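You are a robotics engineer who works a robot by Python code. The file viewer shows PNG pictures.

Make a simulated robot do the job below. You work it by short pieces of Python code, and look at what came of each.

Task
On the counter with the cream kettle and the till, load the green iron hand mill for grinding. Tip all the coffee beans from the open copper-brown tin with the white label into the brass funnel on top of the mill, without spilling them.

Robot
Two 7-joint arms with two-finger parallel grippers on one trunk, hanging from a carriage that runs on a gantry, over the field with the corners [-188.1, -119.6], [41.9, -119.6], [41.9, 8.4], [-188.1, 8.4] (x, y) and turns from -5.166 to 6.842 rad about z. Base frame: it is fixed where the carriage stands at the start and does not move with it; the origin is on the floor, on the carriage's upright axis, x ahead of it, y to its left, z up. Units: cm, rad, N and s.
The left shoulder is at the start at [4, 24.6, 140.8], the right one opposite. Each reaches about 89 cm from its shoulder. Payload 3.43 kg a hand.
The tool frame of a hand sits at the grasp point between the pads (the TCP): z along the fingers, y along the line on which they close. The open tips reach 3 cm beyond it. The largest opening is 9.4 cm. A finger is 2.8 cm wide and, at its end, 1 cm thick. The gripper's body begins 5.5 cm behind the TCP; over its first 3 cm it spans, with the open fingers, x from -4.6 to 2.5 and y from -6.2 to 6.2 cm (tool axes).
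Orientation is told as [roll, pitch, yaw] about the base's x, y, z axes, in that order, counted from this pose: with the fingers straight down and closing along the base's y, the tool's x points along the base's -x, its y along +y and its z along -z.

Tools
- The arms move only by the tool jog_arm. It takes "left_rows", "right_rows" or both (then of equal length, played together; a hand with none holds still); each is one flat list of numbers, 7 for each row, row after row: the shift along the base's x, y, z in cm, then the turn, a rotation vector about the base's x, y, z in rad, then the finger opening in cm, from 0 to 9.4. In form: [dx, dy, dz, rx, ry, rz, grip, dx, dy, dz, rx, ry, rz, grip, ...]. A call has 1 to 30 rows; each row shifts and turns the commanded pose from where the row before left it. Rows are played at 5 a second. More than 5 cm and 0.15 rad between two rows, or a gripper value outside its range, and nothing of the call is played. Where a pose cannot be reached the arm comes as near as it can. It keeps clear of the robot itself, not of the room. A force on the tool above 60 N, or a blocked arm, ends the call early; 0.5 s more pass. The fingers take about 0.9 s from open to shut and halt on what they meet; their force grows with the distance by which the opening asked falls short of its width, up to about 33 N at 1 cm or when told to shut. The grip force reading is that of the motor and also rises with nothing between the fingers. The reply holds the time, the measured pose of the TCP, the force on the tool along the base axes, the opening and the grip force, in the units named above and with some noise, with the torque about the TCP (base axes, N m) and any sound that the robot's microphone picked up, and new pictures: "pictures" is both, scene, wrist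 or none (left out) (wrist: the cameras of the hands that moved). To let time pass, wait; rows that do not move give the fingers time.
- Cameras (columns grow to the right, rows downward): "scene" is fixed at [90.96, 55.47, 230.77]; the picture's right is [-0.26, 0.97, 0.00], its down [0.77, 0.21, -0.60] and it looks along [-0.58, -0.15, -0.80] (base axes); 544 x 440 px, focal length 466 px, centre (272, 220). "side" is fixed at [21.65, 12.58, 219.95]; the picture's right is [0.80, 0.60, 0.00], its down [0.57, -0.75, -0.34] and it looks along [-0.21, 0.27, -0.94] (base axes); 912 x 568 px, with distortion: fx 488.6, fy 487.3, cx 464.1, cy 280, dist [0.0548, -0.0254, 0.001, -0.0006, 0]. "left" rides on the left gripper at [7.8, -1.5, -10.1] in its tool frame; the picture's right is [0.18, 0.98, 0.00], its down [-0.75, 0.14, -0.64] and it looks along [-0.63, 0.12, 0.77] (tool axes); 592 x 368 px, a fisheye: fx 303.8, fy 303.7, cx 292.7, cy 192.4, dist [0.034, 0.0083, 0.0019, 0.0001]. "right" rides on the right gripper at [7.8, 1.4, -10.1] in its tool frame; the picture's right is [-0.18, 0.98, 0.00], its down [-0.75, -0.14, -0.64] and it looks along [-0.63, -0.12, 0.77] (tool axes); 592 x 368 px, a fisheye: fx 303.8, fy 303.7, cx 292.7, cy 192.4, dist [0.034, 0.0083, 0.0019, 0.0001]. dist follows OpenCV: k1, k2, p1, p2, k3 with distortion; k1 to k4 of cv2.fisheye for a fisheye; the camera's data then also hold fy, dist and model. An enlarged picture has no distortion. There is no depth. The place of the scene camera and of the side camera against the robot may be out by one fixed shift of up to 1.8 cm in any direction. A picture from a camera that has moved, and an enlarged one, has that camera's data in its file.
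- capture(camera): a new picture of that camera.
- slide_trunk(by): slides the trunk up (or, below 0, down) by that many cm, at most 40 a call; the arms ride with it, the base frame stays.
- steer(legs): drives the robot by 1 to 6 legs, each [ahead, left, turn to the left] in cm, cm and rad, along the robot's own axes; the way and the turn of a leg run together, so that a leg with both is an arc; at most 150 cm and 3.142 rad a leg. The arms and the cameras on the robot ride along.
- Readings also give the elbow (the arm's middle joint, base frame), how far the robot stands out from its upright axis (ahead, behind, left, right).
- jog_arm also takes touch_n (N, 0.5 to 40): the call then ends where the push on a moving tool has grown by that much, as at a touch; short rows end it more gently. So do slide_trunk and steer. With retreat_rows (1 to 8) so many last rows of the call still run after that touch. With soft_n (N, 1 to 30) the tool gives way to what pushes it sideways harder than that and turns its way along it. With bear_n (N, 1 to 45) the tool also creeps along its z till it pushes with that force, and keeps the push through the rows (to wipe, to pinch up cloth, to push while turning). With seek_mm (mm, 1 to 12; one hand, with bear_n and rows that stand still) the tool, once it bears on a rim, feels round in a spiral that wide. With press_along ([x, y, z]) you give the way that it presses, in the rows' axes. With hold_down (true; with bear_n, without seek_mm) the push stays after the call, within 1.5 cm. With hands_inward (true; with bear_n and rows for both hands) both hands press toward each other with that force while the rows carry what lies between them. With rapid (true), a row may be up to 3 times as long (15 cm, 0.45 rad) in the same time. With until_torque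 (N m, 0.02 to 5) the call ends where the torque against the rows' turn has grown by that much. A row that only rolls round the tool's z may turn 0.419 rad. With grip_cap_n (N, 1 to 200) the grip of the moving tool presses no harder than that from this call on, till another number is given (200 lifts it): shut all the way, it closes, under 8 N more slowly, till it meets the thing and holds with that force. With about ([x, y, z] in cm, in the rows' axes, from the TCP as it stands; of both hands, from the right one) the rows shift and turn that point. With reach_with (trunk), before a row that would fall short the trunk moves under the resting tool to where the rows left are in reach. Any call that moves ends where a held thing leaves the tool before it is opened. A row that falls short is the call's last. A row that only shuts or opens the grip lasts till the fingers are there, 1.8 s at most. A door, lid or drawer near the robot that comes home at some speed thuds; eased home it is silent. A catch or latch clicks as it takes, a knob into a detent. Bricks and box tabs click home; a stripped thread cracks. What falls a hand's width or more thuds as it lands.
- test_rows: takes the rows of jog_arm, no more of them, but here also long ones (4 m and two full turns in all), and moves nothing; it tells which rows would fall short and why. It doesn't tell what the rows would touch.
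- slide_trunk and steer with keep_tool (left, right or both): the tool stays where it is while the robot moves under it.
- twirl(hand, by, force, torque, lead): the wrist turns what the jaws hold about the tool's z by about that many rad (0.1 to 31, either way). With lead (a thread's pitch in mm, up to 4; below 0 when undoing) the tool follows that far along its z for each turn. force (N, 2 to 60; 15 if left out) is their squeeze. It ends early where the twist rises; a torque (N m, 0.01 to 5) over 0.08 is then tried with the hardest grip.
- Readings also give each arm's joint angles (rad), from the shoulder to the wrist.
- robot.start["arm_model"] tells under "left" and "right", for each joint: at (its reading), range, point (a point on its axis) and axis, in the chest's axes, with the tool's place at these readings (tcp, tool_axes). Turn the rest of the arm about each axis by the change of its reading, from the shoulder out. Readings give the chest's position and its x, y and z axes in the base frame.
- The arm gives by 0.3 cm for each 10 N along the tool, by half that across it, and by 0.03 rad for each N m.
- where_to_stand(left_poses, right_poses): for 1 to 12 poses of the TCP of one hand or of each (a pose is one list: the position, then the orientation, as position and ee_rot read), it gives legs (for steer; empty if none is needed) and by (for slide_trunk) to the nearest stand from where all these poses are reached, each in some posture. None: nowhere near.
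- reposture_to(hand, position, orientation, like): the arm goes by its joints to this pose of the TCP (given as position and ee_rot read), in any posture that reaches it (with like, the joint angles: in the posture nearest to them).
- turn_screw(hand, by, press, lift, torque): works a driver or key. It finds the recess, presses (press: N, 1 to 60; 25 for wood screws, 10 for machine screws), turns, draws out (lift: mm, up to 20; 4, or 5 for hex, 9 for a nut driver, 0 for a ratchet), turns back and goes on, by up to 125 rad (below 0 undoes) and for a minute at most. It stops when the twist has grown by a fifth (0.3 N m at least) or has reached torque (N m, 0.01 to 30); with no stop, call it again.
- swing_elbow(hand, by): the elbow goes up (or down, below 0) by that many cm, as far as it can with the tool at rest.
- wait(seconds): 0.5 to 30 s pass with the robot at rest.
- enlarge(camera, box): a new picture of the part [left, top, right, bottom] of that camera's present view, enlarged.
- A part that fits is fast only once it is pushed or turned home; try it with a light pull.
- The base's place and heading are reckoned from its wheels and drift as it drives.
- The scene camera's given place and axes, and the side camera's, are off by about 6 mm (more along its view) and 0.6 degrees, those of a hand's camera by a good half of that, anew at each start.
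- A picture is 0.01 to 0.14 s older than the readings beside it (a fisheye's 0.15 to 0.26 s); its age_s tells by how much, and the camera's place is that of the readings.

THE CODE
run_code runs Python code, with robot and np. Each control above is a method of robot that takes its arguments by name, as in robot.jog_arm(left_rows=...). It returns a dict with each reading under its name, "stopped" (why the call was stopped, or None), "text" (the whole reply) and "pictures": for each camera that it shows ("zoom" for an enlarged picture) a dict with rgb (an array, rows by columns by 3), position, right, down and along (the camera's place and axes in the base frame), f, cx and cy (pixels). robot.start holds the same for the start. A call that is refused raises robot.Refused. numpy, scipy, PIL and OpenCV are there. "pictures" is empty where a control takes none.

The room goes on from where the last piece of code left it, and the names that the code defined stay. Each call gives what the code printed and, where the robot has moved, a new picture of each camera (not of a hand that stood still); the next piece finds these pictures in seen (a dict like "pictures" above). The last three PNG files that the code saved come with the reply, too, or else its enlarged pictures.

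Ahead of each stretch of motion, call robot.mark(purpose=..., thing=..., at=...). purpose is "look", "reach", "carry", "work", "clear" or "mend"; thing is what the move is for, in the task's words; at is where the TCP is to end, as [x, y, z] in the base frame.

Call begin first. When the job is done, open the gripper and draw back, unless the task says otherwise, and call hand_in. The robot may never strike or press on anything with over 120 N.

Request:
begin()

```text
The code runs in /workdir/runs/start0.
time: 0.0
left_position: [38.76, 40.44, 100.01]
left_ee_rot: [0.001, -0.001, 0.0]
left_contact_force: [0.4, 0.6, -0.3]
left_torque: [0.03, 0.02, 0.0]
left_gripper_width: 9.43
left_grip_force: 0.0
left_joint angles: [-1.056, 2.215, 0.302, 1.944, -0.689, 0.016, 2.395]
left_elbow: [23.9, 51.11, 148.87]
right_position: [38.55, 7.76, 155.99]
right_ee_rot: [0.0, 0.0, -0.001]
right_contact_force: [-0.1, 0.0, -0.6]
right_torque: [-0.01, -0.02, 0.02]
right_gripper_width: 9.45
right_grip_force: 0.0
right_joint angles: [2.552, -0.117, -2.197, 1.059, 1.442, 1.977, -0.827]
right_elbow: [24.23, -18.04, 167.39]
trunk travel left (down, up): [-56.1, 22.0]
robot x, y, heading: [0.22, 0.22, 0.0]
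stands out: [49.5, 9.4, 59.5, 31.0]
chest position: [-0.01, 0.02, 140.78]
chest axes: [[1.0, 0.0, 0.0], [0.0, 1.0, 0.0], [0.0, 0.0, 1.0]]
at 0 s; pictures: scene, right, left, side
```

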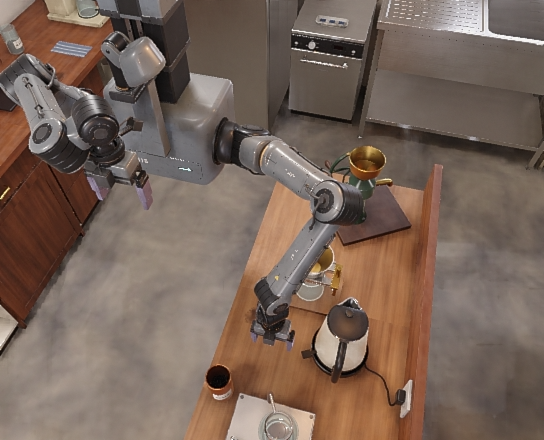

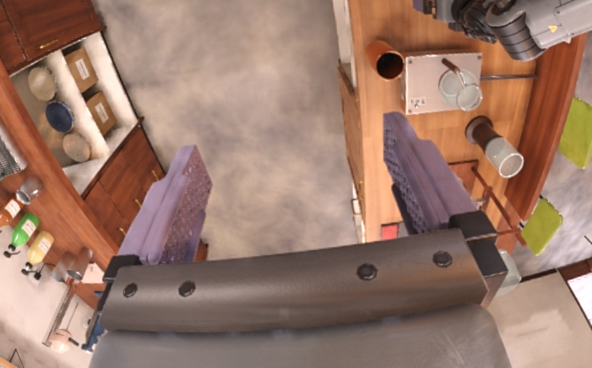

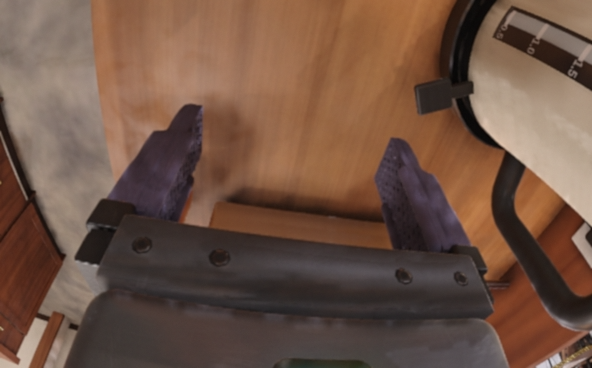

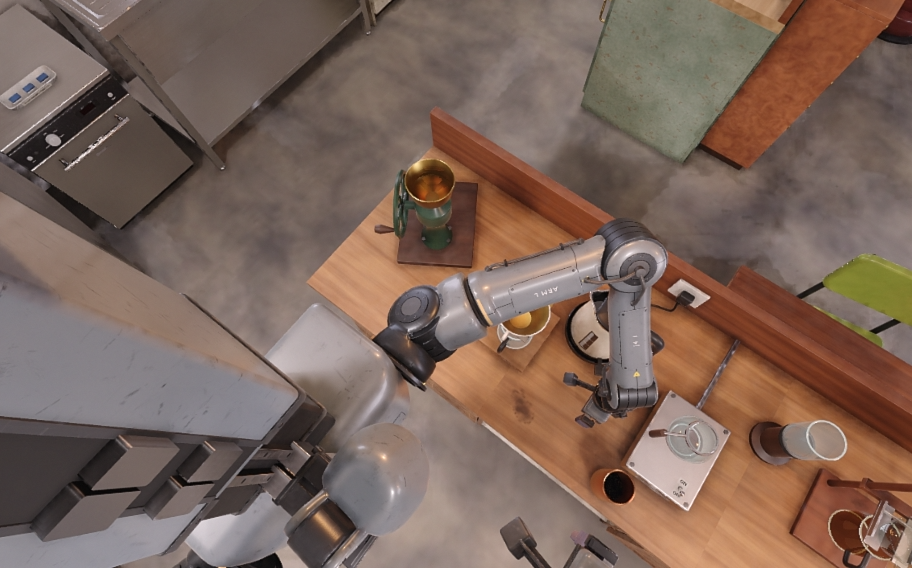

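```python
from PIL import Image
import json
S=robot.start
print(S.keys())
for k,v in S['pictures'].items():
    print(k,{a:(b if a!='rgb' else b.shape) for a,b in v.items()})
print(S['arm_model'])
def save(p,n): Image.fromarray(p['rgb']).save(n)
Z={}
Z['s_tin']=robot.enlarge(camera='side',box=[572,446,652,526])['pictures']['zoom']
Z['s_mill']=robot.enlarge(camera='side',box=[360,140,500,280])['pictures']['zoom']
Z['c_tin']=robot.enlarge(camera='scene',box=[185,348,255,418])['pictures']['zoom']
for k in Z: 
    save(Z[k],k+'.png'); print(k,{a:(b if a!='rgb' else b.shape) for a,b in Z[k].items()})
```

```text
dict_keys(['stopped', 'text', 'time', 'left_position', 'left_ee_rot', 'left_contact_force', 'left_torque', 'left_gripper_width', 'left_grip_force', 'left_joint angles', 'left_elbow', 'right_position', 'right_ee_rot', 'right_contact_force', 'right_torque', 'right_gripper_width', 'right_grip_force', 'right_joint angles', 'right_elbow', 'trunk travel left (down, up)', 'robot x, y, heading', 'stands out', 'chest position', 'chest axes', 'pictures', 'arm_model'])
scene {'position': array([ 90.96,  55.47, 230.77]), 'right': array([-0.2584,  0.966 ,  0.    ]), 'down': array([ 0.774 ,  0.207 , -0.5984]), 'along': array([-0.5781, -0.1546, -0.8012]), 'f': 466.2, 'cx': 272.0, 'cy': 220.0, 'age_s': 0.118, 'rgb': (440, 544, 3)}
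right {'position': array([ 30.49,   9.14, 166.01]), 'right': array([0.1839, 0.9829, 0.0022]), 'down': array([ 0.7537, -0.1425,  0.6415]), 'along': array([ 0.6309, -0.1163, -0.7671]), 'f': 303.8, 'cx': 292.7, 'cy': 192.4, 'fy': 303.7, 'dist': array([0.034 , 0.0083, 0.0019, 0.0001]), 'model': 'fisheye', 'age_s': 0.195, 'rgb': (368, 592, 3)}
left {'position': array([ 30.92,  39.  , 110.06]), 'right': array([-0.1857,  0.9826, -0.001 ]), 'down': array([0.7534, 0.143 , 0.6419]), 'along': array([ 0.6309,  0.1185, -0.7668]), 'f': 303.8, 'cx': 292.7, 'cy': 192.4, 'fy': 303.7, 'dist': array([0.034 , 0.0083, 0.0019, 0.0001]), 'model': 'fisheye', 'age_s': 0.206, 'rgb': (368, 592, 3)}
side {'position': array([ 21.65,  12.58, 219.95]), 'right': array([0.7963, 0.6049, 0.    ]), 'down': array([ 0.5682, -0.748 , -0.3432]), 'along': array([-0.2076,  0.2733, -0.9393]), 'f': 488.6, 'cx': 464.1, 'cy': 280.0, 'fy': 487.3, 'dist': array([ 0.0548, -0.0254,  0.001 , -0.0006,  0.    ]), 'model': 'radial', 'age_s': 0.12, 'rgb': (568, 912, 3)}
{'left': {'at': [-1.05523, 2.21517, 0.30229, 1.94377, -0.68871, 0.01588, 2.39494], 'range': [[-1.15192, 2.96706], [-0.40143, 2.56563], [-2.56563, 2.56563], [0.03491, 2.51327], [-1.46608, 1.46608], [-2.00713, 2.00713], [-3.00197, 3.00197]], 'point': [[4.0, 17.32, 0.0], [4.0, 24.62, 0.0], [9.31, 32.74, 3.01], [23.83, 51.14, 7.81], [38.6, 40.31, -14.0], [38.69, 40.39, -21.81], [38.69, 40.4, -27.31]], 'axis': [[0.0, -1.0, 0.0], [0.4931, 0.0, -0.87], [-0.5227, -0.7994, -0.2962], [-0.5172, 0.5735, -0.6353], [-0.7337, -0.6793, -0.016], [-0.6794, 0.7338, 0.0002], [0.0, -0.0002, 1.0]], 'slides': [False, False, False, False, False, False, False], 'tcp': [38.69, 40.4, -40.81], 'tool_axes': [[-1.0, -0.0004, 0.0], [-0.0004, 1.0, 0.0002], [0.0, 0.0002, -1.0]]}, 'right': {'at':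 [2.55202, -0.11729, -2.19789, 1.05889, 1.44164, 1.97816, -0.82711], 'range': [[-1.15192, 2.96706], [-0.40143, 2.56563], [-2.56563, 2.56563], [0.03491, 2.51327], [-1.46608, 1.46608], [-2.00713, 2.00713], [-3.00197, 3.00197]], 'point': [[4.0, -17.32, 0.0], [4.0, -24.62, 0.0], [9.61, -23.43, 8.39], [24.07, -18.14, 26.7], [43.3, 2.41, 31.02], [38.44, 7.69, 34.12], [38.44, 7.69, 28.62]], 'axis': [[0.0, -1.0, 0.0], [0.8312, 0.0, -0.556], [0.5522, 0.1169, 0.8255], [-0.7112, 0.5828, 0.3931], [0.2683, -0.2919, 0.9181], [-0.736, -0.677, -0.0002], [0.0, 0.0003, -1.0]], 'slides': [False, False, False, False, False, False, False], 'tcp': [38.44, 7.7, 15.12], 'tool_axes': [[-1.0, 0.0, 0.0], [0.0, 1.0, 0.0003], [0.0, 0.0003, -1.0]]}}
s_tin {'position': array([ 21.65,  12.58, 219.95]), 'right': array([0.7963, 0.6049, 0.    ]), 'down': array([ 0.5682, -0.748 , -0.3432]), 'along': array([-0.2076,  0.2733, -0.9393]), 'f': 3548.5, 'cx': -604.7, 'cy': -1192.9, 'age_s': 0.12, 'rgb': (572, 912, 3)}
s_mill {'position': array([ 21.65,  12.58, 219.95]), 'right': array([0.7963, 0.6049, 0.    ]), 'down': array([ 0.5682, -0.748 , -0.3432]), 'along': array([-0.2076,  0.2733, -0.9393]), 'f': 1996.5, 'cx': 594.7, 'cy': 571.5, 'age_s': 0.12, 'rgb': (572, 912, 3)}
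c_tin {'position': array([ 90.96,  55.47, 230.77]), 'right': array([-0.2584,  0.966 ,  0.    ]), 'down': array([ 0.774 ,  0.207 , -0.5984]), 'along': array([-0.5781, -0.1546, -0.8012]), 'f': 2930.6, 'cx': 598.9, 'cy': -804.6, 'age_s': 0.118, 'rgb': (440, 544, 3)}
at 0 s; pictures: s_tin.png, s_mill.png, c_tin.png
```

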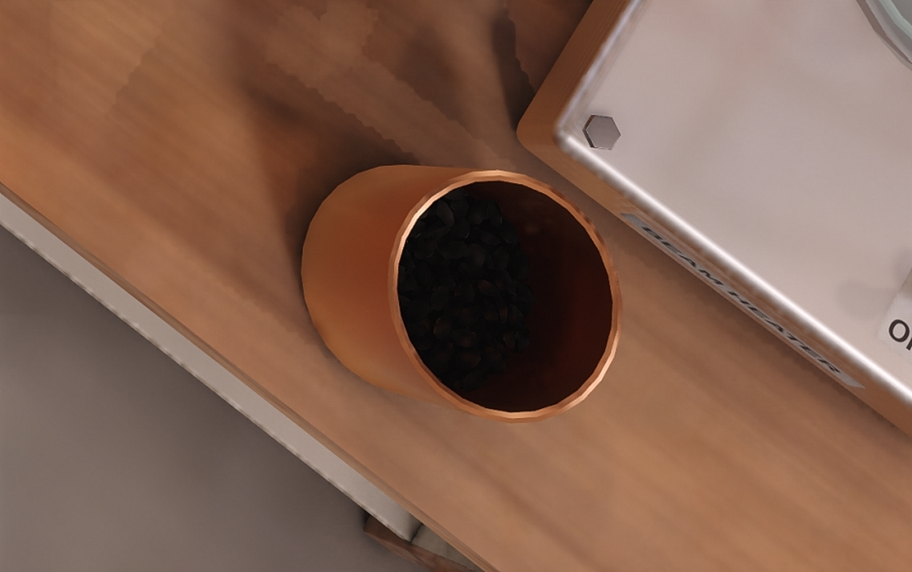

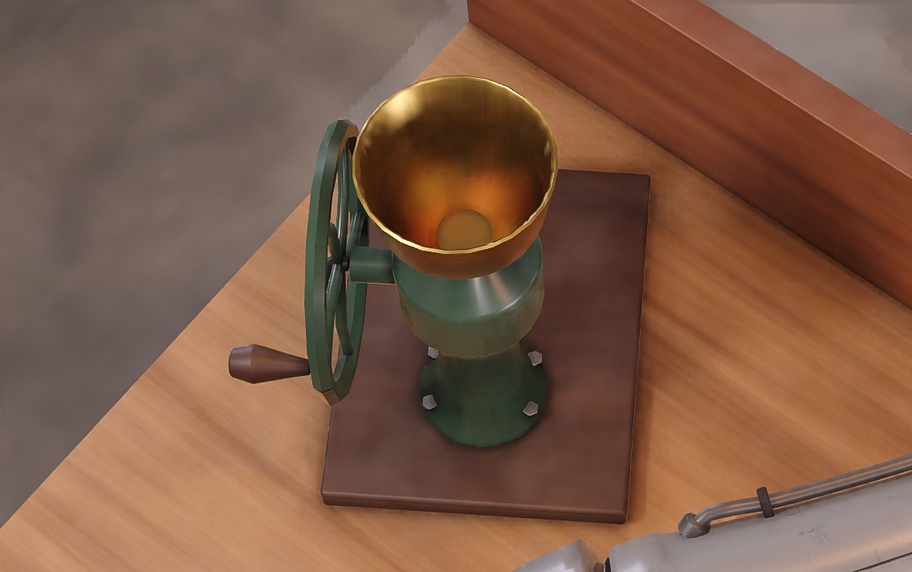

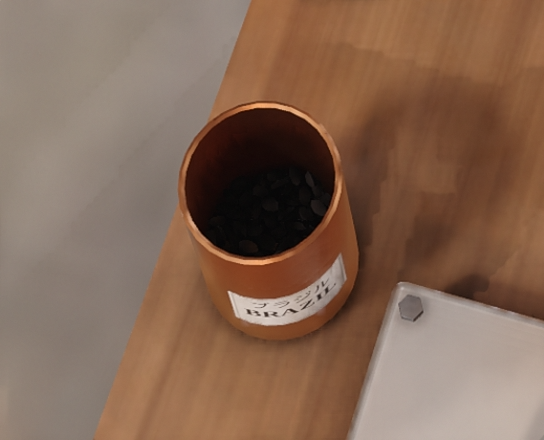

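```python
Z['c_mill']=robot.enlarge(camera='scene',box=[320,135,420,245])['pictures']['zoom']
Z['r_tin']=robot.enlarge(camera='right',box=[350,25,420,95])['pictures']['zoom']
Z['s_mid']=robot.enlarge(camera='side',box=[440,260,760,540])['pictures']['zoom']
for k in ['c_mill','r_tin','s_mid']: 
    save(Z[k],k+'.png'); print(k,{a:(b if a!='rgb' else b.shape) for a,b in Z[k].items()})
```

```text
c_mill {'position': array([ 90.96,  55.47, 230.77]), 'right': array([-0.2584,  0.966 ,  0.    ]), 'down': array([ 0.774 ,  0.207 , -0.5984]), 'along': array([-0.5781, -0.1546, -0.8012]), 'f': 1864.9, 'cx': -120.0, 'cy': 340.0, 'age_s': 0.118, 'rgb': (440, 544, 3)}
r_tin {'position': array([ 30.49,   9.14, 166.01]), 'right': array([0.1839, 0.9829, 0.0022]), 'down': array([ 0.7537, -0.1425,  0.6415]), 'along': array([ 0.6309, -0.1163, -0.7671]), 'f': 1912.0, 'cx': -360.3, 'cy': 1231.7, 'age_s': 0.195, 'rgb': (592, 592, 3)}
s_mid {'position': array([ 21.65,  12.58, 219.95]), 'right': array([0.7963, 0.6049, 0.    ]), 'down': array([ 0.5682, -0.748 , -0.3432]), 'along': array([-0.2076,  0.2733, -0.9393]), 'f': 1008.7, 'cx': 180.0, 'cy': 41.2, 'age_s': 0.12, 'rgb': (572, 912, 3)}
at 0 s; pictures: c_mill.png, r_tin.png, s_mid.png
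```

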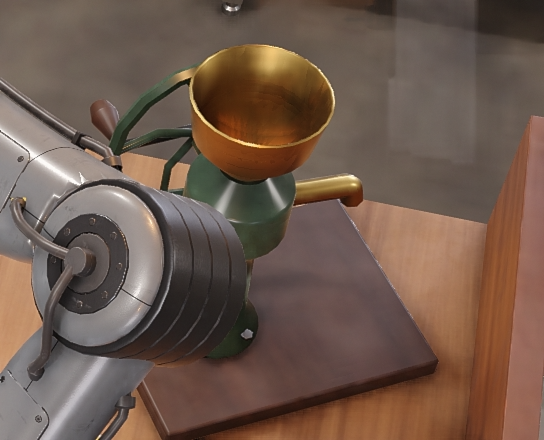

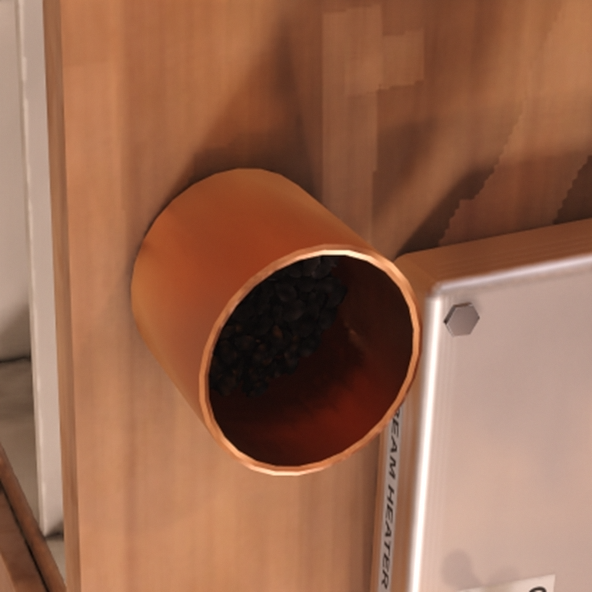

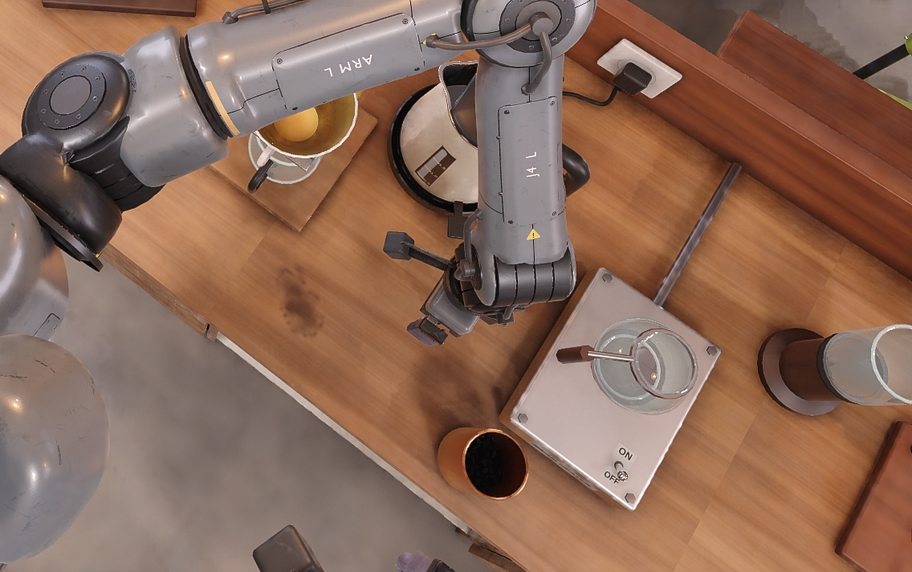

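```python
from scipy.optimize import least_squares
from scipy.spatial.transform import Rotation as Rot
import cv2
def ray(p,u,v):
    if 'dist' in p:
        K=np.array([[p['f'],0,p['cx']],[0,p['fy'],p['cy']],[0,0,1.]])
        pt=np.array([[[u,v]]],float)
        x,y=(cv2.fisheye.undistortPoints(pt,K,np.array(p['dist'])) if p['model']=='fisheye' else cv2.undistortPoints(pt,K,np.array(p['dist'])))[0,0]
    else: x,y=(u-p['cx'])/p['f'],(v-p['cy'])/p['f']
    d=p['along']+x*p['right']+y*p['down']
    return np.array(p['position'],float),d/np.linalg.norm(d)
def proj(p,P):
    P=np.atleast_2d(P)-p['position']
    c=np.stack([P@p['right'],P@p['down'],P@p['along']],1)
    if 'dist' in p:
        K=np.array([[p['f'],0,p['cx']],[0,p['fy'],p['cy']],[0,0,1.]])
        if p['model']=='fisheye': return cv2.fisheye.projectPoints(c[None],np.zeros(3),np.zeros(3),K,np.array(p['dist']))[0][0]
        return cv2.projectPoints(c,np.zeros(3),np.zeros(3),K,np.array(p['dist']))[0][:,0]
    return np.stack([p['cx']+p['f']*c[:,0]/c[:,2],p['cy']+p['f']*c[:,1]/c[:,2]],1)
def onz(p,u,v,z):
    o,d=ray(p,u,v); return o+d*(z-o[2])/d[2]
def tri(*obs):
    A=np.zeros((3,3));b=np.zeros(3);rs=[]
    for p,u,v in obs:
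        o,d=ray(p,u,v);M=np.eye(3)-np.outer(d,d);A+=M;b+=M@o;rs.append((o,M))
    X=np.linalg.solve(A,b)
    return X.round(2),[round(float(np.linalg.norm(M@(X-o))),2) for o,M in rs]
def fitc(obs,x0):
    def f(x):
        r=[]
        for p,pts in obs:
            for u,v in pts:
                q=onz(p,u,v,x[2]); r.append(np.hypot(*(q[:2]-x[:2]))-x[3])
        return r
    s=least_squares(f,x0); return s.x.round(2),np.abs(s.fun).max().round(2)
def fitz(p,pts,z):
    q=np.array([onz(p,u,v,z)[:2] for u,v in pts])
    s=least_squares(lambda x:np.hypot(*(q-x[:2]).T)-x[2],[*q.mean(0),4]); return s.x.round(2),np.abs(s.fun).max().round(2)
tinS=[(390,275),(400,228),(440,185),(495,170),(560,195),(605,243),(622,305),(611,365),(570,408),(515,422),(455,402),(410,352)]
tinC=[(178,188),(190,145),(222,113),(263,101),(305,112),(335,145),(343,180),(332,222),(300,253),(255,265),(213,252),(187,222)]
tinR=[(198,385),(212,325),(260,270),(325,245),(380,256),(412,290),(423,335),(410,390),(360,448),(290,475),(240,462),(208,425)]
print('tin',fitc([(Z['s_tin'],tinS),(Z['c_tin'],tinC),(Z['r_tin'],tinR)],[50,30,100,4]))
print('tin SC',fitc([(Z['s_tin'],tinS),(Z['c_tin'],tinC)],[50,30,100,4]))
print('tin RC',fitc([(Z['r_tin'],tinR),(Z['c_tin'],tinC)],[50,30,100,4]))
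print('tin RS',fitc([(Z['r_tin'],tinR),(Z['s_tin'],tinS)],[50,30,100,4]))
print('bolt',tri((Z['s_tin'],602,132),(Z['c_tin'],411,308),(Z['r_tin'],462,319)))
funS=[(353,160),(368,115),(410,85),(460,75),(510,88),(545,122),(558,165),(545,210),(505,242),(450,254),(398,240),(365,205)]
funC=[(190,88),(202,62),(228,47),(260,44),(300,55),(326,78),(335,105),(325,130),(298,146),(262,149),(222,136),(197,112)]
print('fun',fitc([(Z['s_mill'],funS),(Z['c_mill'],funC)],[-10,50,120,5]))
print('board corner top',tri((Z['s_mill'],627,511),(Z['c_mill'],438,360)),tri((Z['s_mill'],322,491),(Z['c_mill'],167,433)))
print('board corner bottom',tri((Z['s_mill'],626,523),(Z['c_mill'],436,373)))
```

```text
tin (array([53.13, 28.95, 97.43,  3.73]), np.float64(0.88))
tin SC (array([53.  , 29.42, 98.31,  3.68]), np.float64(0.21))
tin RC (array([53.04, 28.73, 97.12,  3.74]), np.float64(0.77))
tin RS (array([55.36, 30.17, 90.58,  3.98]), np.float64(0.43))
bolt (array([54.89, 36.33, 90.54]), [0.47, 0.54, 0.85])
fun (array([-22.94,  57.78, 118.24,   6.05]), np.float64(0.37))
board corner top (array([-10.97,  66.38,  95.2 ]), [12.52, 12.52]) (array([-46.29,  56.7 ,  34.15]), [0.25, 0.25])
board corner bottom (array([-10.86,  66.39,  93.51]), [12.72, 12.72])
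at 0 s; pictures: none, as the robot has not moved
```

```python
Z['c_lg']=robot.enlarge(camera='scene',box=[235,285,325,365])['pictures']['zoom']
Z['c_rg']=robot.enlarge(camera='scene',box=[75,145,165,220])['pictures']['zoom']
Z['s_lg']=robot.enlarge(camera='side',box=[550,355,660,445])['pictures']['zoom']
def ov(p,pts,name,col=(0,255,0)):
    im=p['rgb'].copy()
    for u,v in proj(p,np.array(pts,float)):
        if abs(u)<5000 and abs(v)<5000: cv2.circle(im,(int(round(u)),int(round(v))),2,col,-1)
    Image.fromarray(im).save(name)
def tips(P,w=9.43):
    P=np.array(P);return [P+[sx*1.0,sy*(w/2+t),-3] for sx in(-1,1) for sy in(-1,1) for t in (0,1)]
ov(Z['c_lg'],tips(S['left_position']),'a.png');ov(Z['c_rg'],tips(S['right_position']),'b.png');ov(Z['s_lg'],tips(S['left_position'])+[S['pictures']['left']['position']],'c.png')
```

```text
at 0 s; pictures: a.png, b.png, c.png
```

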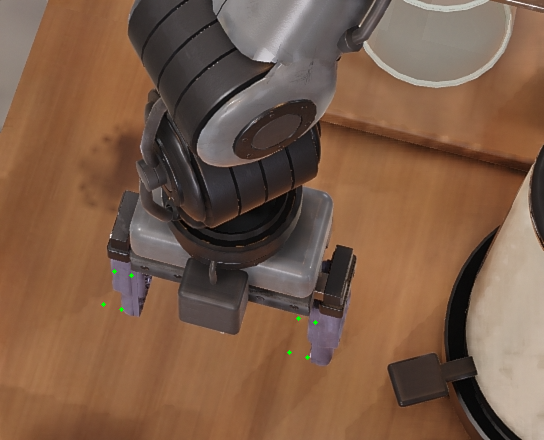

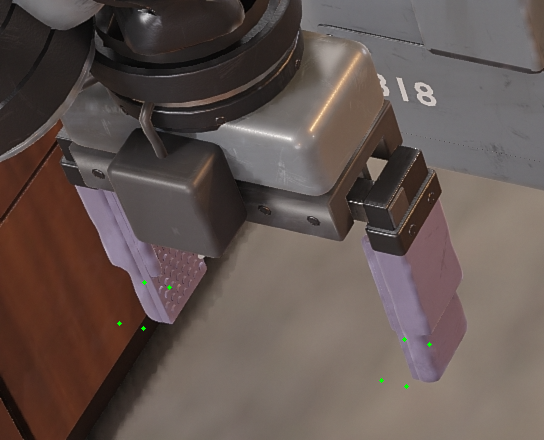

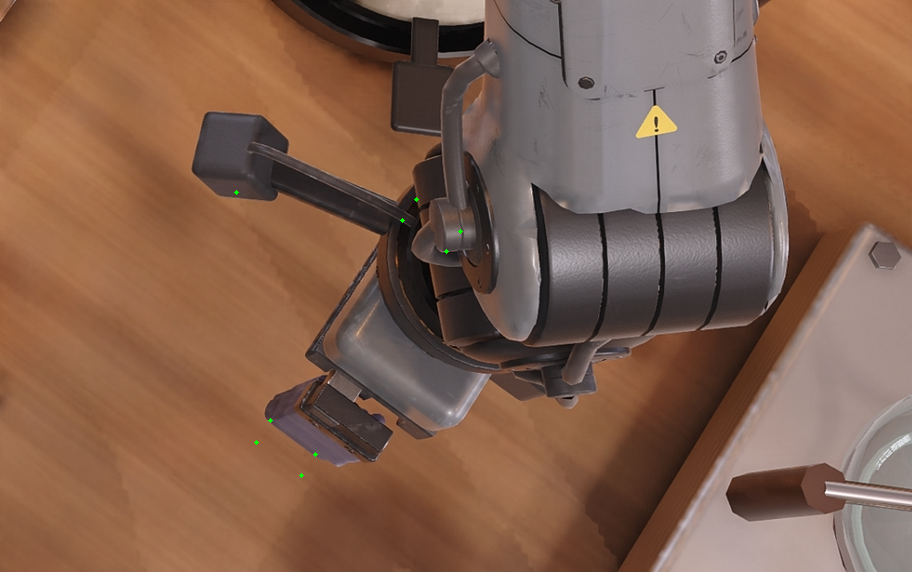

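```python
Z['c_h']=robot.enlarge(camera='scene',box=[200,335,330,440])['pictures']['zoom']
Z['r_h']=robot.enlarge(camera='right',box=[355,0,495,130])['pictures']['zoom']
Z['s_h']=robot.enlarge(camera='side',box=[580,380,760,520])['pictures']['zoom']
for k in ['c_h','r_h','s_h']: save(Z[k],k+'.png')
```

```text
at 0 s; pictures: c_h.png, r_h.png, s_h.png
```

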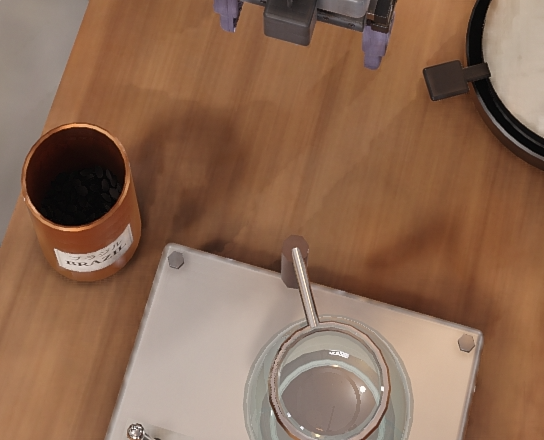

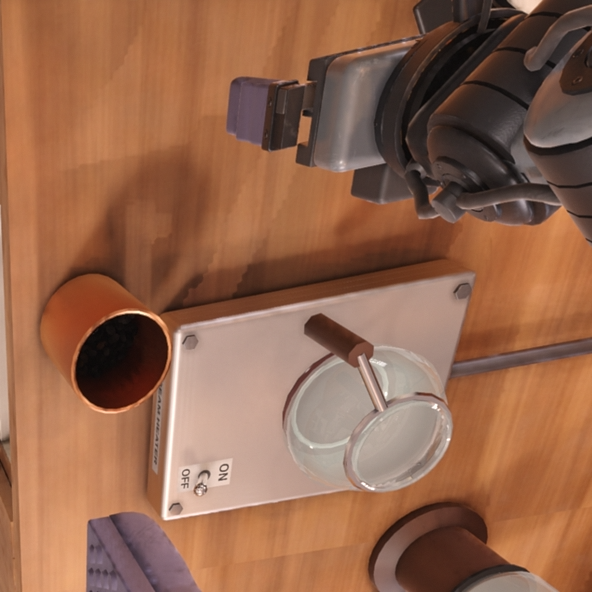

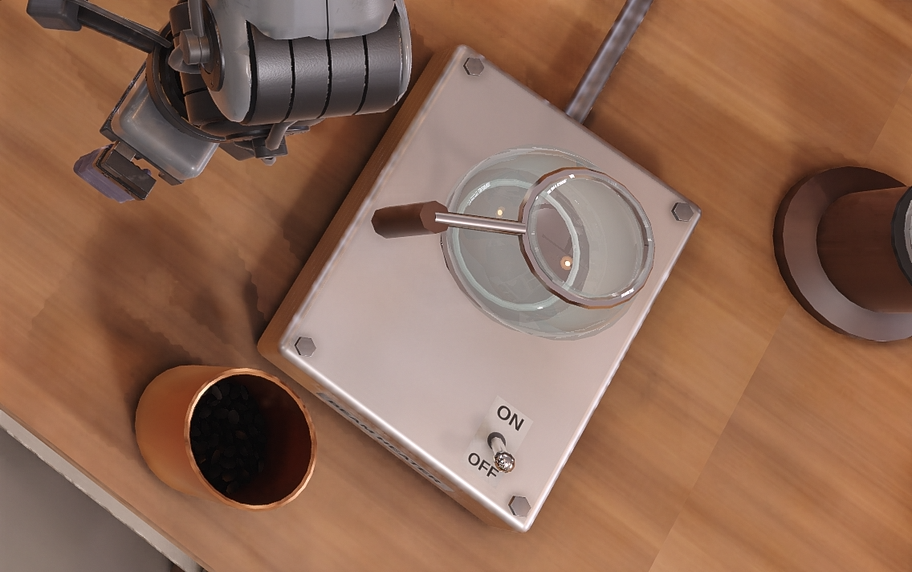

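```python
def corr(p,x):
    q=dict(p);R=Rot.from_rotvec(x[3:6]).as_matrix()
    q['position']=np.array(p['position'])+x[:3]
    for k in('right','down','along'): q[k]=R@np.array(p[k])
    return q
LP=np.array([38.7,40.42,99.98]);RP=np.array([38.48,7.73,155.94])
ties=[[('s_h',305,346),('c_h',176,260),('r_h',190,342)],
      [('s_h',473,66),('c_h',467,343),('r_h',463,291)],
      [('s_h',519,506),('r_h',175,509)],
      [('s_h',505,462),('c_h',136,432),('r_h',201,490)],
      [('s_h',526,229),('c_h',313,325),('r_h',382,408)]]
known=[('c_lg',131,315,LP+[0.9,-5.2,-3]),('c_lg',320,364,LP+[0.9,5.2,-3]),('c_rg',162,323,RP+[0.9,-5.2,-3]),('c_rg',428,381,RP+[0.9,5.2,-3]),
       ('s_lg',286,429,LP+[0,-5.7,-2.8]),('r_h',229,106,LP+[0,-5.7,-2.8])]
def cams(x):
    sh=x[18:21]
    return {'s':np.r_[x[0:3]+sh,x[3:6]],'c':np.r_[x[6:9]+sh,x[9:12]],'r':x[12:18]}
def res(x):
    C=cams(x);r=[]
    sg=np.r_[[.4]*3,[.006]*3,[.4]*3,[.006]*3,[.22]*3,[.0035]*3,[.9]*3]
    r+=list(x[:21]/sg)
    def e(k,u,v,X):
        o,d=ray(corr(Z[k],C[k[0]]),u,v);w=X-o;return w-d*(w@d)
    for i,t in enumerate(ties):
        for k,u,v in t: r+=list(e(k,u,v,x[29+3*i:32+3*i])/0.07)
    for k,u,v,X in known: r+=list(e(k,u,v,X)/0.2)
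    for k,pts,c in(('s_tin',tinS,x[21:25]),('c_tin',tinC,x[21:25]),('r_tin',tinR,x[21:25]),('s_mill',funS,x[25:29]),('c_mill',funC,x[25:29])):
        p=corr(Z[k],C[k[0]])
        for u,v in pts: r.append((np.hypot(*(onz(p,u,v,c[2])[:2]-c[:2]))-c[3])/0.12)
    return np.array(r)
x0=np.r_[np.zeros(21),53,29,98,3.7,-23,57,118,6,np.concatenate([tri(*[(Z[k],u,v) for k,u,v in t])[0] for t in ties])]
sol=least_squares(res,x0);C=cams(sol.x)
np.set_printoptions(suppress=True,precision=3,linewidth=150)
sd=np.sqrt(np.diag(np.linalg.inv(sol.jac.T@sol.jac)))
print(C,sol.cost);print('tin',sol.x[21:25],sd[21:25]);print('fun',sol.x[25:29],sd[25:29]);print(sol.x[29:].reshape(-1,3))
Y={k:corr(Z[k],C[k[0]]) for k in Z}
tin=sol.x[21:25].copy();fun=sol.x[25:29].copy()
# base of tin
for k,pts in(('s_tin',[(302,265),(312,215),(350,178),(318,330)]),('c_tin',[(285,341),(240,332),(330,320),(355,275)]),('r_tin',[(132,285),(150,228),(195,185),(240,168)])):
    s=least_squares(lambda z:[np.hypot(*(onz(Y[k],u,v,z[0])[:2]-tin[:2]))-tin[3] for u,v in pts],[87]);print(k,s.x,s.fun)
print('board',tri((Y['s_mill'],650,175),(Y['c_mill'],340,200)),tri((Y['s_mill'],627,511),(Y['c_mill'],167,433)),tri((Y['s_mill'],650,175),(Y['c_mill'],438,360)))
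print('knob',tri((Y['s_mill'],245,363),(Y['c_mill'],103,112)))
print('siphon handle',tri((Y['s_h'],432,217),(Y['c_h'],295,246),(Y['r_h'],361,353)))
```

```text
{'s': array([-0.19 , -1.122, -0.611,  0.002, -0.001, -0.003]), 'c': array([-0.421, -1.272, -0.649,  0.001,  0.   ,  0.005]), 'r': array([-0.094,  0.143,  0.169,  0.003,  0.001,  0.001])} 15.25822720805306
tin [52.889 28.289 98.488  3.655] [0.106 0.102 0.279 0.024]
fun [-22.108  56.199 119.031   5.967] [0.386 0.241 0.443 0.04 ]
[[ 54.592  35.535  91.764]
 [ 54.641  56.032  91.802]
 [ 68.923  35.472  91.728]
 [ 66.222  36.601  94.308]
 [ 58.698  46.37  101.569]]
s_tin [87.046] [-0.026  0.061 -0.019 -0.023]
c_tin [86.814] [ 0.029  0.073 -0.029 -0.105]
r_tin [87.215] [-0.022  0.022 -0.029  0.032]
board (array([-13.5 ,  63.59, 117.36]), [0.41, 0.41]) (array([-7.9 , 54.63, 89.09]), [0.14, 0.14]) (array([-22.91,  77.66,  88.77]), [0.04, 0.04])
knob (array([-29.28,  42.68, 106.09]), [0.02, 0.02])
siphon handle (array([ 54.31,  43.93, 101.58]), [0.08, 0.04, 0.05])
at 0 s; pictures: none, as the robot has not moved
```

```python
PS=corr(S['pictures']['side'],C['s']);PC=corr(S['pictures']['scene'],C['c'])
print('edge',[onz(Y['s_tin'],u,v,87) for u,v in[(0,183),(440,535)]],[onz(Y['c_tin'],u,v,87) for u,v in[(252,0),(95,438)]],onz(PS,307,283,87),onz(PS,433,147,87))
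ax=np.array([-0.838,-0.546,0]);t=np.array([-0.546,0.838,0])
wS=[(340,122),(322,150),(308,220),(305,300),(312,375),(335,403)];wC=[(112,145),(130,110),(160,82),(190,68)]
def f(x):
    c=np.r_[fun[:2],x[1]]+ax*x[0];r=[]
    for p,pts in((Y['s_mill'],wS),(Y['c_mill'],wC)):
        for u,v in pts:
            o,d=ray(p,u,v);q=o+d*((c-o)@ax)/(d@ax);r.append(np.linalg.norm(q-c)-x[2])
    return r
def f2(x):
    c=np.r_[fun[:2],x[1]]+ax*x[0];a=np.linspace(0,2*np.pi,1500)
    P=c+x[2]*(np.cos(a)[:,None]*t+np.sin(a)[:,None]*[0,0,1]);r=[]
    for p,pts in((Y['s_mill'],wS),(Y['c_mill'],wC)):
        uv=proj(p,P)
        for q in pts:r.append(np.linalg.norm(uv-q,axis=1).min())
    return r
s=least_squares(f2,[7.5,107,8]);print('wheel',s.x,s.fun)
print('funnel bottom',[ (z,onz(Y['s_mill'],465,233,z)) for z in(109,110,111,112,113)])
print('dripper',tri((PS,524,312),(PC,316,258)))
print('kettle lid at z',[onz(PC,348,320,z) for z in(104,108,112)], 'base',onz(PC,339,354,88))
print('fridge',onz(PC,268,135,0),onz(PC,289,85,0),'dishw',onz(PC,289,112,0),onz(PC,352,125,0),'sink',onz(PC,360,138,0))
print('back counter',onz(PC,110,30,88),onz(PC,0,175,88))
Z['c_k']=robot.enlarge(camera='scene',box=[250,220,430,400])['pictures']['zoom'];save(Z['c_k'],'a.png')
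Z['c_f']=robot.enlarge(camera='scene',box=[100,0,380,200])['pictures']['zoom'];save(Z['c_f'],'b.png')
```

```text
edge [array([39.973, 22.372, 87.   ]), array([57.972, 22.086, 87.   ])] [array([41.028, 22.59 , 87.   ]), array([62.809, 22.542, 87.   ])] [-42.809  22.571  87.   ] [-42.76   80.601  87.   ]
wheel [  8.783 105.565   9.103] [0.968 0.031 3.03  2.272 0.312 2.948 5.102 1.248 1.236 0.188]
funnel bottom [(109, array([-22.828,  57.062, 109.   ])), (110, array([-22.427,  56.649, 110.   ])), (111, array([-22.025,  56.236, 111.   ])), (112, array([-21.624,  55.822, 112.   ])), (113, array([-21.223,  55.409, 113.   ]))]
dripper (array([ 13.  ,  46.84, 107.45]), [0.41, 0.41])
kettle lid at z [array([ 28.864,  60.374, 104.   ]), array([ 30.82 ,  60.178, 108.   ]), array([ 32.776,  59.982, 112.   ])] base [33.131 60.376 88.   ]
fridge [-147.532  -13.58     0.   ] [-206.596  -12.888    0.   ] dishw [-175.51   -5.13    0.  ] [-173.758   42.484    0.   ] sink [-161.792   50.188    0.   ]
back counter [-113.602  -93.226   88.   ] [ -4.687 -87.249  88.   ]
at 0 s; pictures: a.png, b.png
```

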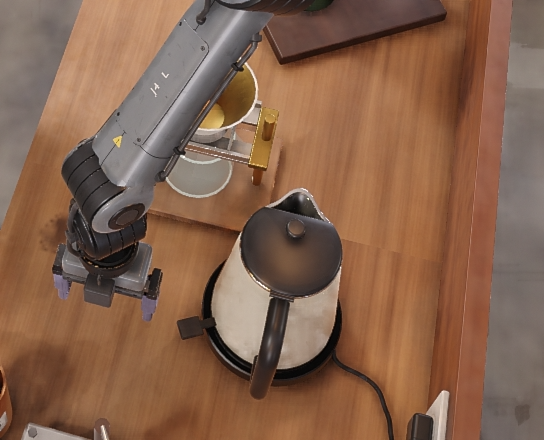

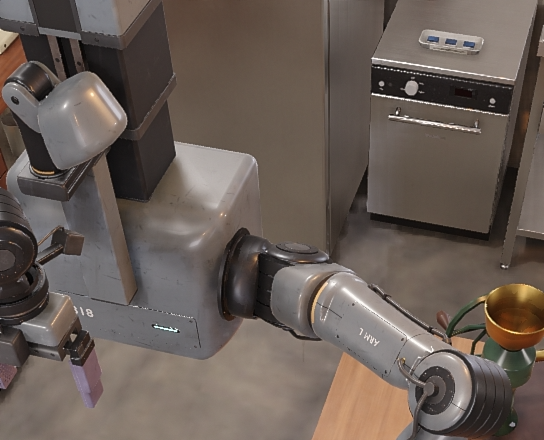

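```python
M=S['arm_model']['left'];q0=np.array(M['at']);lim=np.array(M['range'])
PT=np.array(M['point']);AX=np.array(M['axis']);AX/=np.linalg.norm(AX,axis=1)[:,None]
def fk(q):
    R=np.eye(3);t=np.zeros(3);pts=[]
    for i in range(7):
        pts.append(R@PT[i]+t)
        Ri=Rot.from_rotvec(AX[i]*(q[i]-q0[i])).as_matrix()
        t=t+R@(PT[i]-Ri@PT[i]);R=R@Ri
    return R@np.array(M['tcp'])+t,R@np.array(M['tool_axes']).T,np.array(pts)
R0=np.diag([-1.,1,-1])
def Rof(e): return Rot.from_euler('xyz',e).as_matrix()@R0
def eof(R): return Rot.from_matrix(R@R0.T).as_euler('xyz')
def Rg(psi,phi):
    psi,phi=np.radians([psi,phi])
    z=np.array([np.cos(psi)*np.cos(phi),np.sin(psi)*np.cos(phi),-np.sin(phi)]);x=np.array([np.cos(psi)*np.sin(phi),np.sin(psi)*np.sin(phi),np.cos(phi)])
    return np.stack([x,np.cross(z,x),z],1)
def Rp(psi,phi,th):
    a=np.array([np.cos(np.radians(psi)),np.sin(np.radians(psi)),0])
    return Rot.from_rotvec(-a*np.radians(th)).as_matrix()@Rg(psi,phi)
def ik(P,R,qi,chest=(0,0,140.78),hd=0,w=0.02):
    Rc=Rot.from_euler('z',hd).as_matrix();P=Rc.T@(np.array(P)-chest);R=Rc.T@R
    mid=lim.mean(1);hw=(lim[:,1]-lim[:,0])/2
    def f(q):
        p,r,_=fk(q);return np.r_[p-P,20*Rot.from_matrix(r@R.T).as_rotvec(),w*(q-qi),0.05*((q-mid)/hw)**4]
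    s=least_squares(f,np.clip(qi,lim[:,0]+1e-3,lim[:,1]-1e-3),bounds=(lim[:,0],lim[:,1]),max_nfev=60)
    return s.x,np.linalg.norm(s.fun[:6]),Rc@fk(s.x)[2][3]+chest
for psi in(20,35,50,65):
    q,e,el=ik([52.9,28.3,92.5],Rg(psi,12),np.array([0,0.5,0,1,0,0,0.]));print('grasp',psi,q,round(e,2),el)
for ch,hd in(((0,0,140.8),0),((0,0,160),0),((-40,0,150),0),((-60,0,150),0),((-60,-15,150),0),((-60,0,141),0),((-30,0,150),0.8),((-30,-10,141),0.8)):
  for psi in(70,90,120):
    a=np.radians(psi);side=np.array([np.sin(a),-np.cos(a),0])
    P=np.r_[fun[:2],125]+side*6
    q,e,el=ik(P,Rp(psi,12,0),np.array([0,0.5,0,1.5,0,0,0.]),ch,hd)
    q2,e2,el2=ik(P,Rp(psi,12,130),q+[0,0,0,0,0,0,2.2],ch,hd)
    print(ch,hd,psi,q.round(2),round(e,1),q2.round(2),round(e2,1),el2.round(0))
```

```text
grasp 20 [ 0.234  0.53  -1.148  1.406  1.152 -0.495 -2.465] 0.0 [ 12.358  39.281 111.238]
grasp 35 [ 0.244  0.317 -1.043  1.246  1.35  -0.544 -2.611] 0.0 [ 13.507  32.62  109.108]
grasp 50 [ 0.899  0.44  -1.769  1.284 -0.665 -1.804 -0.226] 0.0 [ 28.626  36.283 120.407]
grasp 65 [ 0.792  0.359 -1.537  1.123 -0.515 -1.912 -0.407] 0.0 [ 27.438  33.595 117.81 ]
(0, 0, 140.8) 0 70 [-0.47 -0.4   2.57  2.31 -1.27  0.16 -2.13] 1.5 [-0.33 -0.4   2.57  2.14 -1.17  0.52 -0.14] 0.4 [ -9.  13. 112.]
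(0, 0, 140.8) 0 90 [-0.26 -0.4   2.57  2.51 -1.1  -0.28 -2.08] 0.7 [-0.1  -0.4   2.57  2.32 -0.92  0.16 -0.16] 1.2 [ -2.  13. 109.]
(0, 0, 140.8) 0 120 [-1.15 -0.06  1.6   2.51 -1.47 -1.58 -0.48] 3.5 [-1.15  0.01  1.38  2.51 -1.47 -2.01  1.96] 7.4 [-27.  28. 126.]
(0, 0, 160) 0 70 [-1.15  0.21  0.72  2.31 -1.47 -2.01 -0.11] 19.0 [-1.15  0.27  0.72  2.3  -1.47 -2.01  2.28] 23.9 [-24.  36. 145.]
(0, 0, 160) 0 90 [-1.15  0.19  0.78  2.24 -1.47 -2.01 -0.  ] 13.1 [-1.15  0.26  0.78  2.21 -1.47 -2.01  2.36] 18.2 [-25.  35. 145.]
(0, 0, 160) 0 120 [-1.15  0.18  0.86  2.1  -1.47 -2.01  0.15] 4.6 [-1.15  0.26  0.84  2.03 -1.47 -2.01  2.47] 10.4 [-25.  36. 145.]
(-40, 0, 150) 0 70 [-0.96  0.97  0.51  2.5  -1.18 -2.   -0.3 ] 0.0 [-1.15  1.15  0.61  2.47 -1.35 -2.01  2.28] 5.5 [-46.  56. 143.]
(-40, 0, 150) 0 90 [-1.15  1.15  0.58  2.41 -0.33 -2.01 -0.78] 1.9 [-1.15  1.17  0.6   2.37 -0.89 -2.01  1.93] 5.7 [-45.  57. 143.]
(-40, 0, 150) 0 120 [-1.05  1.06  0.58  2.26  0.   -2.01 -1.03] 7.5 [-1.15  1.16  0.61  2.22 -0.35 -2.01  1.52] 9.1 [-46.  56. 143.]
(-60, 0, 150) 0 70 [ 0.26  1.26 -0.61  2.06 -0.56 -1.88 -0.78] 0.0 [ 1.58  1.23 -2.33  1.99 -0.51 -2.01  1.92] 0.0 [-42.  56. 148.]
(-60, 0, 150) 0 90 [ 0.56  1.23 -0.96  1.88 -0.   -2.01 -1.15] 1.6 [ 1.48  1.22 -2.21  1.86 -0.   -2.01  1.4 ] 2.4 [-42.  56. 147.]
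(-60, 0, 150) 0 120 [ 0.43  1.09 -0.65  1.6  -0.   -2.01 -1.16] 8.0 [ 0.88  1.21 -1.39  1.59 -0.   -2.01  1.2 ] 8.1 [-44.  55. 141.]
(-60, -15, 150) 0 70 [-1.15  1.62  0.63  1.82 -0.36 -1.43 -0.7 ] 0.0 [-1.04  2.09 -0.07  1.75 -0.05 -1.62  1.92] 0.0 [-40.  39. 156.]
(-60, -15, 150) 0 90 [ 0.31  1.25 -0.5   1.58 -0.55 -1.71 -0.83] 0.0 [ 1.17  1.29 -1.72  1.5  -0.84 -1.78  2.06] 0.0 [-45.  41. 145.]
(-60, -15, 150) 0 120 [ 0.66  1.02 -0.63  1.1  -0.37 -1.98 -0.97] 0.0 [ 0.87  1.11 -1.25  1.13 -0.29 -1.97  1.39] 0.0 [-42.  39. 139.]
(-60, 0, 141) 0 70 [-0.92  1.83  0.33  2.19  0.66 -1.93 -1.57] 0.0 [-0.8   2.08  0.02  2.18  0.1  -1.94  1.48] 0.0 [-42.  54. 150.]
(-60, 0, 141) 0 90 [ 0.41  1.32 -0.63  2.03 -0.   -2.01 -1.35] 2.9 [ 1.96  1.32 -2.5   2.04 -0.   -2.01  1.23] 2.5 [-46.  57. 142.]
(-60, 0, 141) 0 120 [ 0.37  1.22 -0.48  1.78  0.   -2.01 -1.31] 9.9 [ 1.15  1.38 -1.53  1.81 -0.   -2.01  1.05] 9.1 [-47.  57. 137.]
(-30, 0, 150) 0.8 70 [ 1.07  0.96 -1.53  2.25 -1.04 -1.83 -0.38] 0.0 [ 1.73  0.62 -2.57  2.18 -0.68 -2.01  2.23] 0.9 [-38.  53. 152.]
(-30, 0, 150) 0.8 90 [ 1.29  0.87 -1.87  2.12 -0.07 -2.01 -1.01] 0.0 [ 1.72  0.61 -2.57  2.08 -0.03 -2.01  1.63] 1.9 [-38.  53. 152.]
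(-30, 0, 150) 0.8 120 [ 1.02  0.86 -1.47  1.9  -0.   -2.01 -1.14] 6.3 [ 1.42  0.8  -2.08  1.89 -0.   -2.01  1.3 ] 6.9 [-43.  54. 145.]
(-30, -10, 141) 0.8 70 [ 1.87  1.11 -2.41  2.21  0.57 -1.41 -1.63] 0.0 [ 0.69  1.08 -1.36  2.09  1.31 -0.7  -0.39] 0.0 [-57.  39. 127.]
(-30, -10, 141) 0.8 90 [ 0.88  0.93 -0.95  2.02 -0.75 -1.8  -0.98] 0.0 [ 1.57  0.92 -1.94  1.99 -0.95 -1.87  1.99] 0.0 [-47.  44. 140.]
(-30, -10, 141) 0.8 120 [ 1.16  0.85 -1.35  1.73 -0.   -2.01 -1.37] 2.8 [ 1.55  0.83 -2.02  1.75 -0.   -2.01  1.13] 2.0 [-44.  44. 139.]
at 0 s; pictures: none, as the robot has not moved
```

```python
Y['c_k']=corr(Z['c_k'],C['c'])
kb=fitz(Y['c_k'],[(203,300),(213,352),(285,386),(335,355),(342,320)],88.5);print('kettle base',kb)
o,d=ray(Y['c_k'],296,228);tt=(kb[0][:2]-o[:2])@d[:2]/(d[:2]@d[:2]);print('kettle knob',o+tt*d)
o,d=ray(Y['c_k'],270,120);print('dripper post',[o+d*(x-o[0])/d[0] for x in(10,13,16)])
hw=(lim[:,1]-lim[:,0])/2
out=[]
for hd in(0.35,0.6,0.85):
  for sh in((10,-5),(10,-10),(15,-10),(5,-10),(15,-5),(10,-15)):
    Rc=Rot.from_euler('z',hd).as_matrix();ch=np.r_[sh,140.8]-Rc@[4,24.6,0]
    psg,psp=45,105
    a=np.radians(psp);side=np.array([np.sin(a),-np.cos(a),0])
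    poses=[([52.9,28.3,92.3],Rg(psg,15)),([50,34,120],Rg(psg+5,15)),([20,52,128],Rg(80,15)),(np.r_[fun[:2],124]+side*8,Rp(psp,15,60)),(np.r_[fun[:2],124.5]+side*8,Rp(psp,15,95)),(np.r_[fun[:2],126]+side*3,Rp(psp,15,140))]
    q=np.array([0.3,0.4,-0.5,1.3,0,-0.5,-1.5]);qs=[];es=[]
    for P,R in poses:
        q,e,el=ik(P,R,q,ch,hd);qs.append(q);es.append(e)
    qs=np.array(qs);m=np.minimum(qs-lim[:,0],lim[:,1]-qs).min(0)
    print(hd,sh,ch[:2].round(0),'err',round(max(es),2),'margins',m.round(2))
    if hd==0.6 and sh==(10,-10):print(qs.round(2))
```

```text
kettle base (array([31.81, 60.34,  9.01]), np.float64(0.06))
kettle knob [ 31.778  60.014 114.185]
dripper post [array([10.   , 54.827, 99.776]), array([ 13.   ,  54.803, 104.631]), array([ 16.   ,  54.78 , 109.487])]
0.35 (10, -5) [ 15. -29.] err 0.0 margins [0.65 0.82 0.71 0.41 0.57 0.91 0.77]
0.35 (10, -10) [ 15. -34.] err 0.0 margins [0.66 0.96 0.72 0.55 0.7  1.02 0.83]
0.35 (15, -10) [ 20. -34.] err 0.0 margins [1.15 0.35 0.43 0.45 0.64 0.81 0.54]
0.35 (5, -10) [ 10. -34.] err 0.0 margins [0.73 0.9  0.8  0.63 0.74 0.98 0.82]
0.35 (15, -5) [ 20. -29.] err 0.0 margins [1.22 0.22 0.16 0.34 0.39 0.93 0.73]
0.35 (10, -15) [ 15. -39.] err 0.0 margins [0.69 1.11 0.72 0.68 0.83 1.14 0.88]
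0.6 (10, -5) [ 21. -28.] err 0.0 margins [1.5  0.47 0.38 0.41 0.33 0.94 0.71]
0.6 (10, -10) [ 21. -33.] err 0.0 margins [1.49 0.57 0.74 0.55 0.47 1.05 0.83]
[[ 0.4   0.64 -1.16  1.27  0.75 -0.43 -2.17]
 [ 0.6   1.13 -0.93  1.96  0.29 -0.96 -1.97]
 [ 0.46  1.89 -0.86  1.93 -0.14 -0.86 -1.01]
 [ 0.55  1.99 -1.69  1.41  0.57 -0.51  0.17]
 [ 0.49  1.91 -1.76  1.32  0.82 -0.62  0.74]
 [ 0.34  1.84 -1.82  1.2   0.99 -0.86  1.59]]
0.6 (15, -10) [ 26. -33.] err 0.0 margins [1.41 0.5  0.63 0.45 0.51 1.08 0.78]
0.6 (5, -10) [ 16. -33.] err 0.0 margins [1.58 0.57 0.81 0.63 0.46 1.02 0.94]
0.6 (15, -5) [ 26. -28.] err 0.0 margins [1.38 0.49 0.35 0.33 0.3  0.98 0.68]
0.6 (10, -15) [ 21. -38.] err 0.0 margins [1.46 0.69 0.85 0.68 0.66 1.17 0.89]
0.85 (10, -5) [ 26. -24.] err 0.0 margins [1.58 0.62 0.77 0.41 0.39 0.96 0.65]
0.85 (10, -10) [ 26. -29.] err 0.0 margins [1.63 0.73 0.94 0.55 0.53 1.06 0.75]
0.85 (15, -10) [ 31. -29.] err 0.0 margins [1.53 0.73 0.96 0.44 0.52 1.1  0.71]
0.85 (5, -10) [ 21. -29.] err 0.0 margins [1.5  0.72 1.18 0.63 0.51 1.02 0.8 ]
0.85 (15, -5) [ 31. -24.] err 0.0 margins [1.47 0.61 0.74 0.33 0.38 1.   0.61]
0.85 (10, -15) [ 26. -34.] err 0.0 margins [1.45 0.85 1.32 0.68 0.66 1.17 0.82]
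at 0 s; pictures: none, as the robot has not moved
```

```python
th=0.55;dsp=np.array([19-0.2,-34-0.2])
def V(t): return np.array([[np.sin(t),-(1-np.cos(t))],[1-np.cos(t),np.sin(t)]])/t
v=np.linalg.solve(V(th),dsp)
for s in(0.25,0.5,0.75,1):
    b=V(th*s)@(v*s);Rc=Rot.from_euler('z',th*s).as_matrix()[:2,:2];hp=b+Rc@[38.7,40.4];print(s,b,hp)
robot.mark(purpose='reach',thing='copper-brown tin',at=[float(hp[0]),float(hp[1]),100.0])
r=robot.steer(legs=[[float(v[0]),float(v[1]),th]]);print(r['text'])
```

```text
0.25 [ 2.883 -9.443] [35.681 35.881]
0.5 [  7.034 -18.401] [33.309 30.99 ]
0.75 [ 12.373 -26.705] [31.63  25.821]
1 [ 18.8 -34.2] [30.676 20.47 ]
time: 2.5
left_position: [31.15, 19.73, 100.1]
left_ee_rot: [0.0, 0.002, 0.542]
left_contact_force: [-0.2, 0.0, -0.5]
left_torque: [-0.04, 0.0, -0.02]
left_gripper_width: 9.43
left_grip_force: 0.0
left_joint angles: [-1.056, 2.215, 0.302, 1.944, -0.689, 0.016, 2.395]
left_elbow: [12.88, 21.12, 148.71]
right_position: [47.8, -8.46, 155.88]
right_ee_rot: [0.003, 0.001, 0.54]
right_contact_force: [0.1, -0.8, 0.0]
right_torque: [-0.01, 0.02, 0.0]
right_gripper_width: 9.45
right_grip_force: 0.0
right_joint angles: [2.552, -0.117, -2.197, 1.059, 1.442, 1.977, -0.827]
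right_elbow: [48.94, -38.09, 167.58]
trunk travel left (down, up): [-56.1, 22.0]
robot x, y, heading: [18.84, -34.91, 0.539]
stands out: [49.5, 9.4, 59.6, 31.0]
chest position: [18.78, -34.76, 140.85]
chest axes: [[0.8568, 0.5157, 0.0001], [-0.5157, 0.8568, 0.0004], [0.0001, -0.0003, 1.0]]
at 3 s; pictures: scene, right, left, side
```

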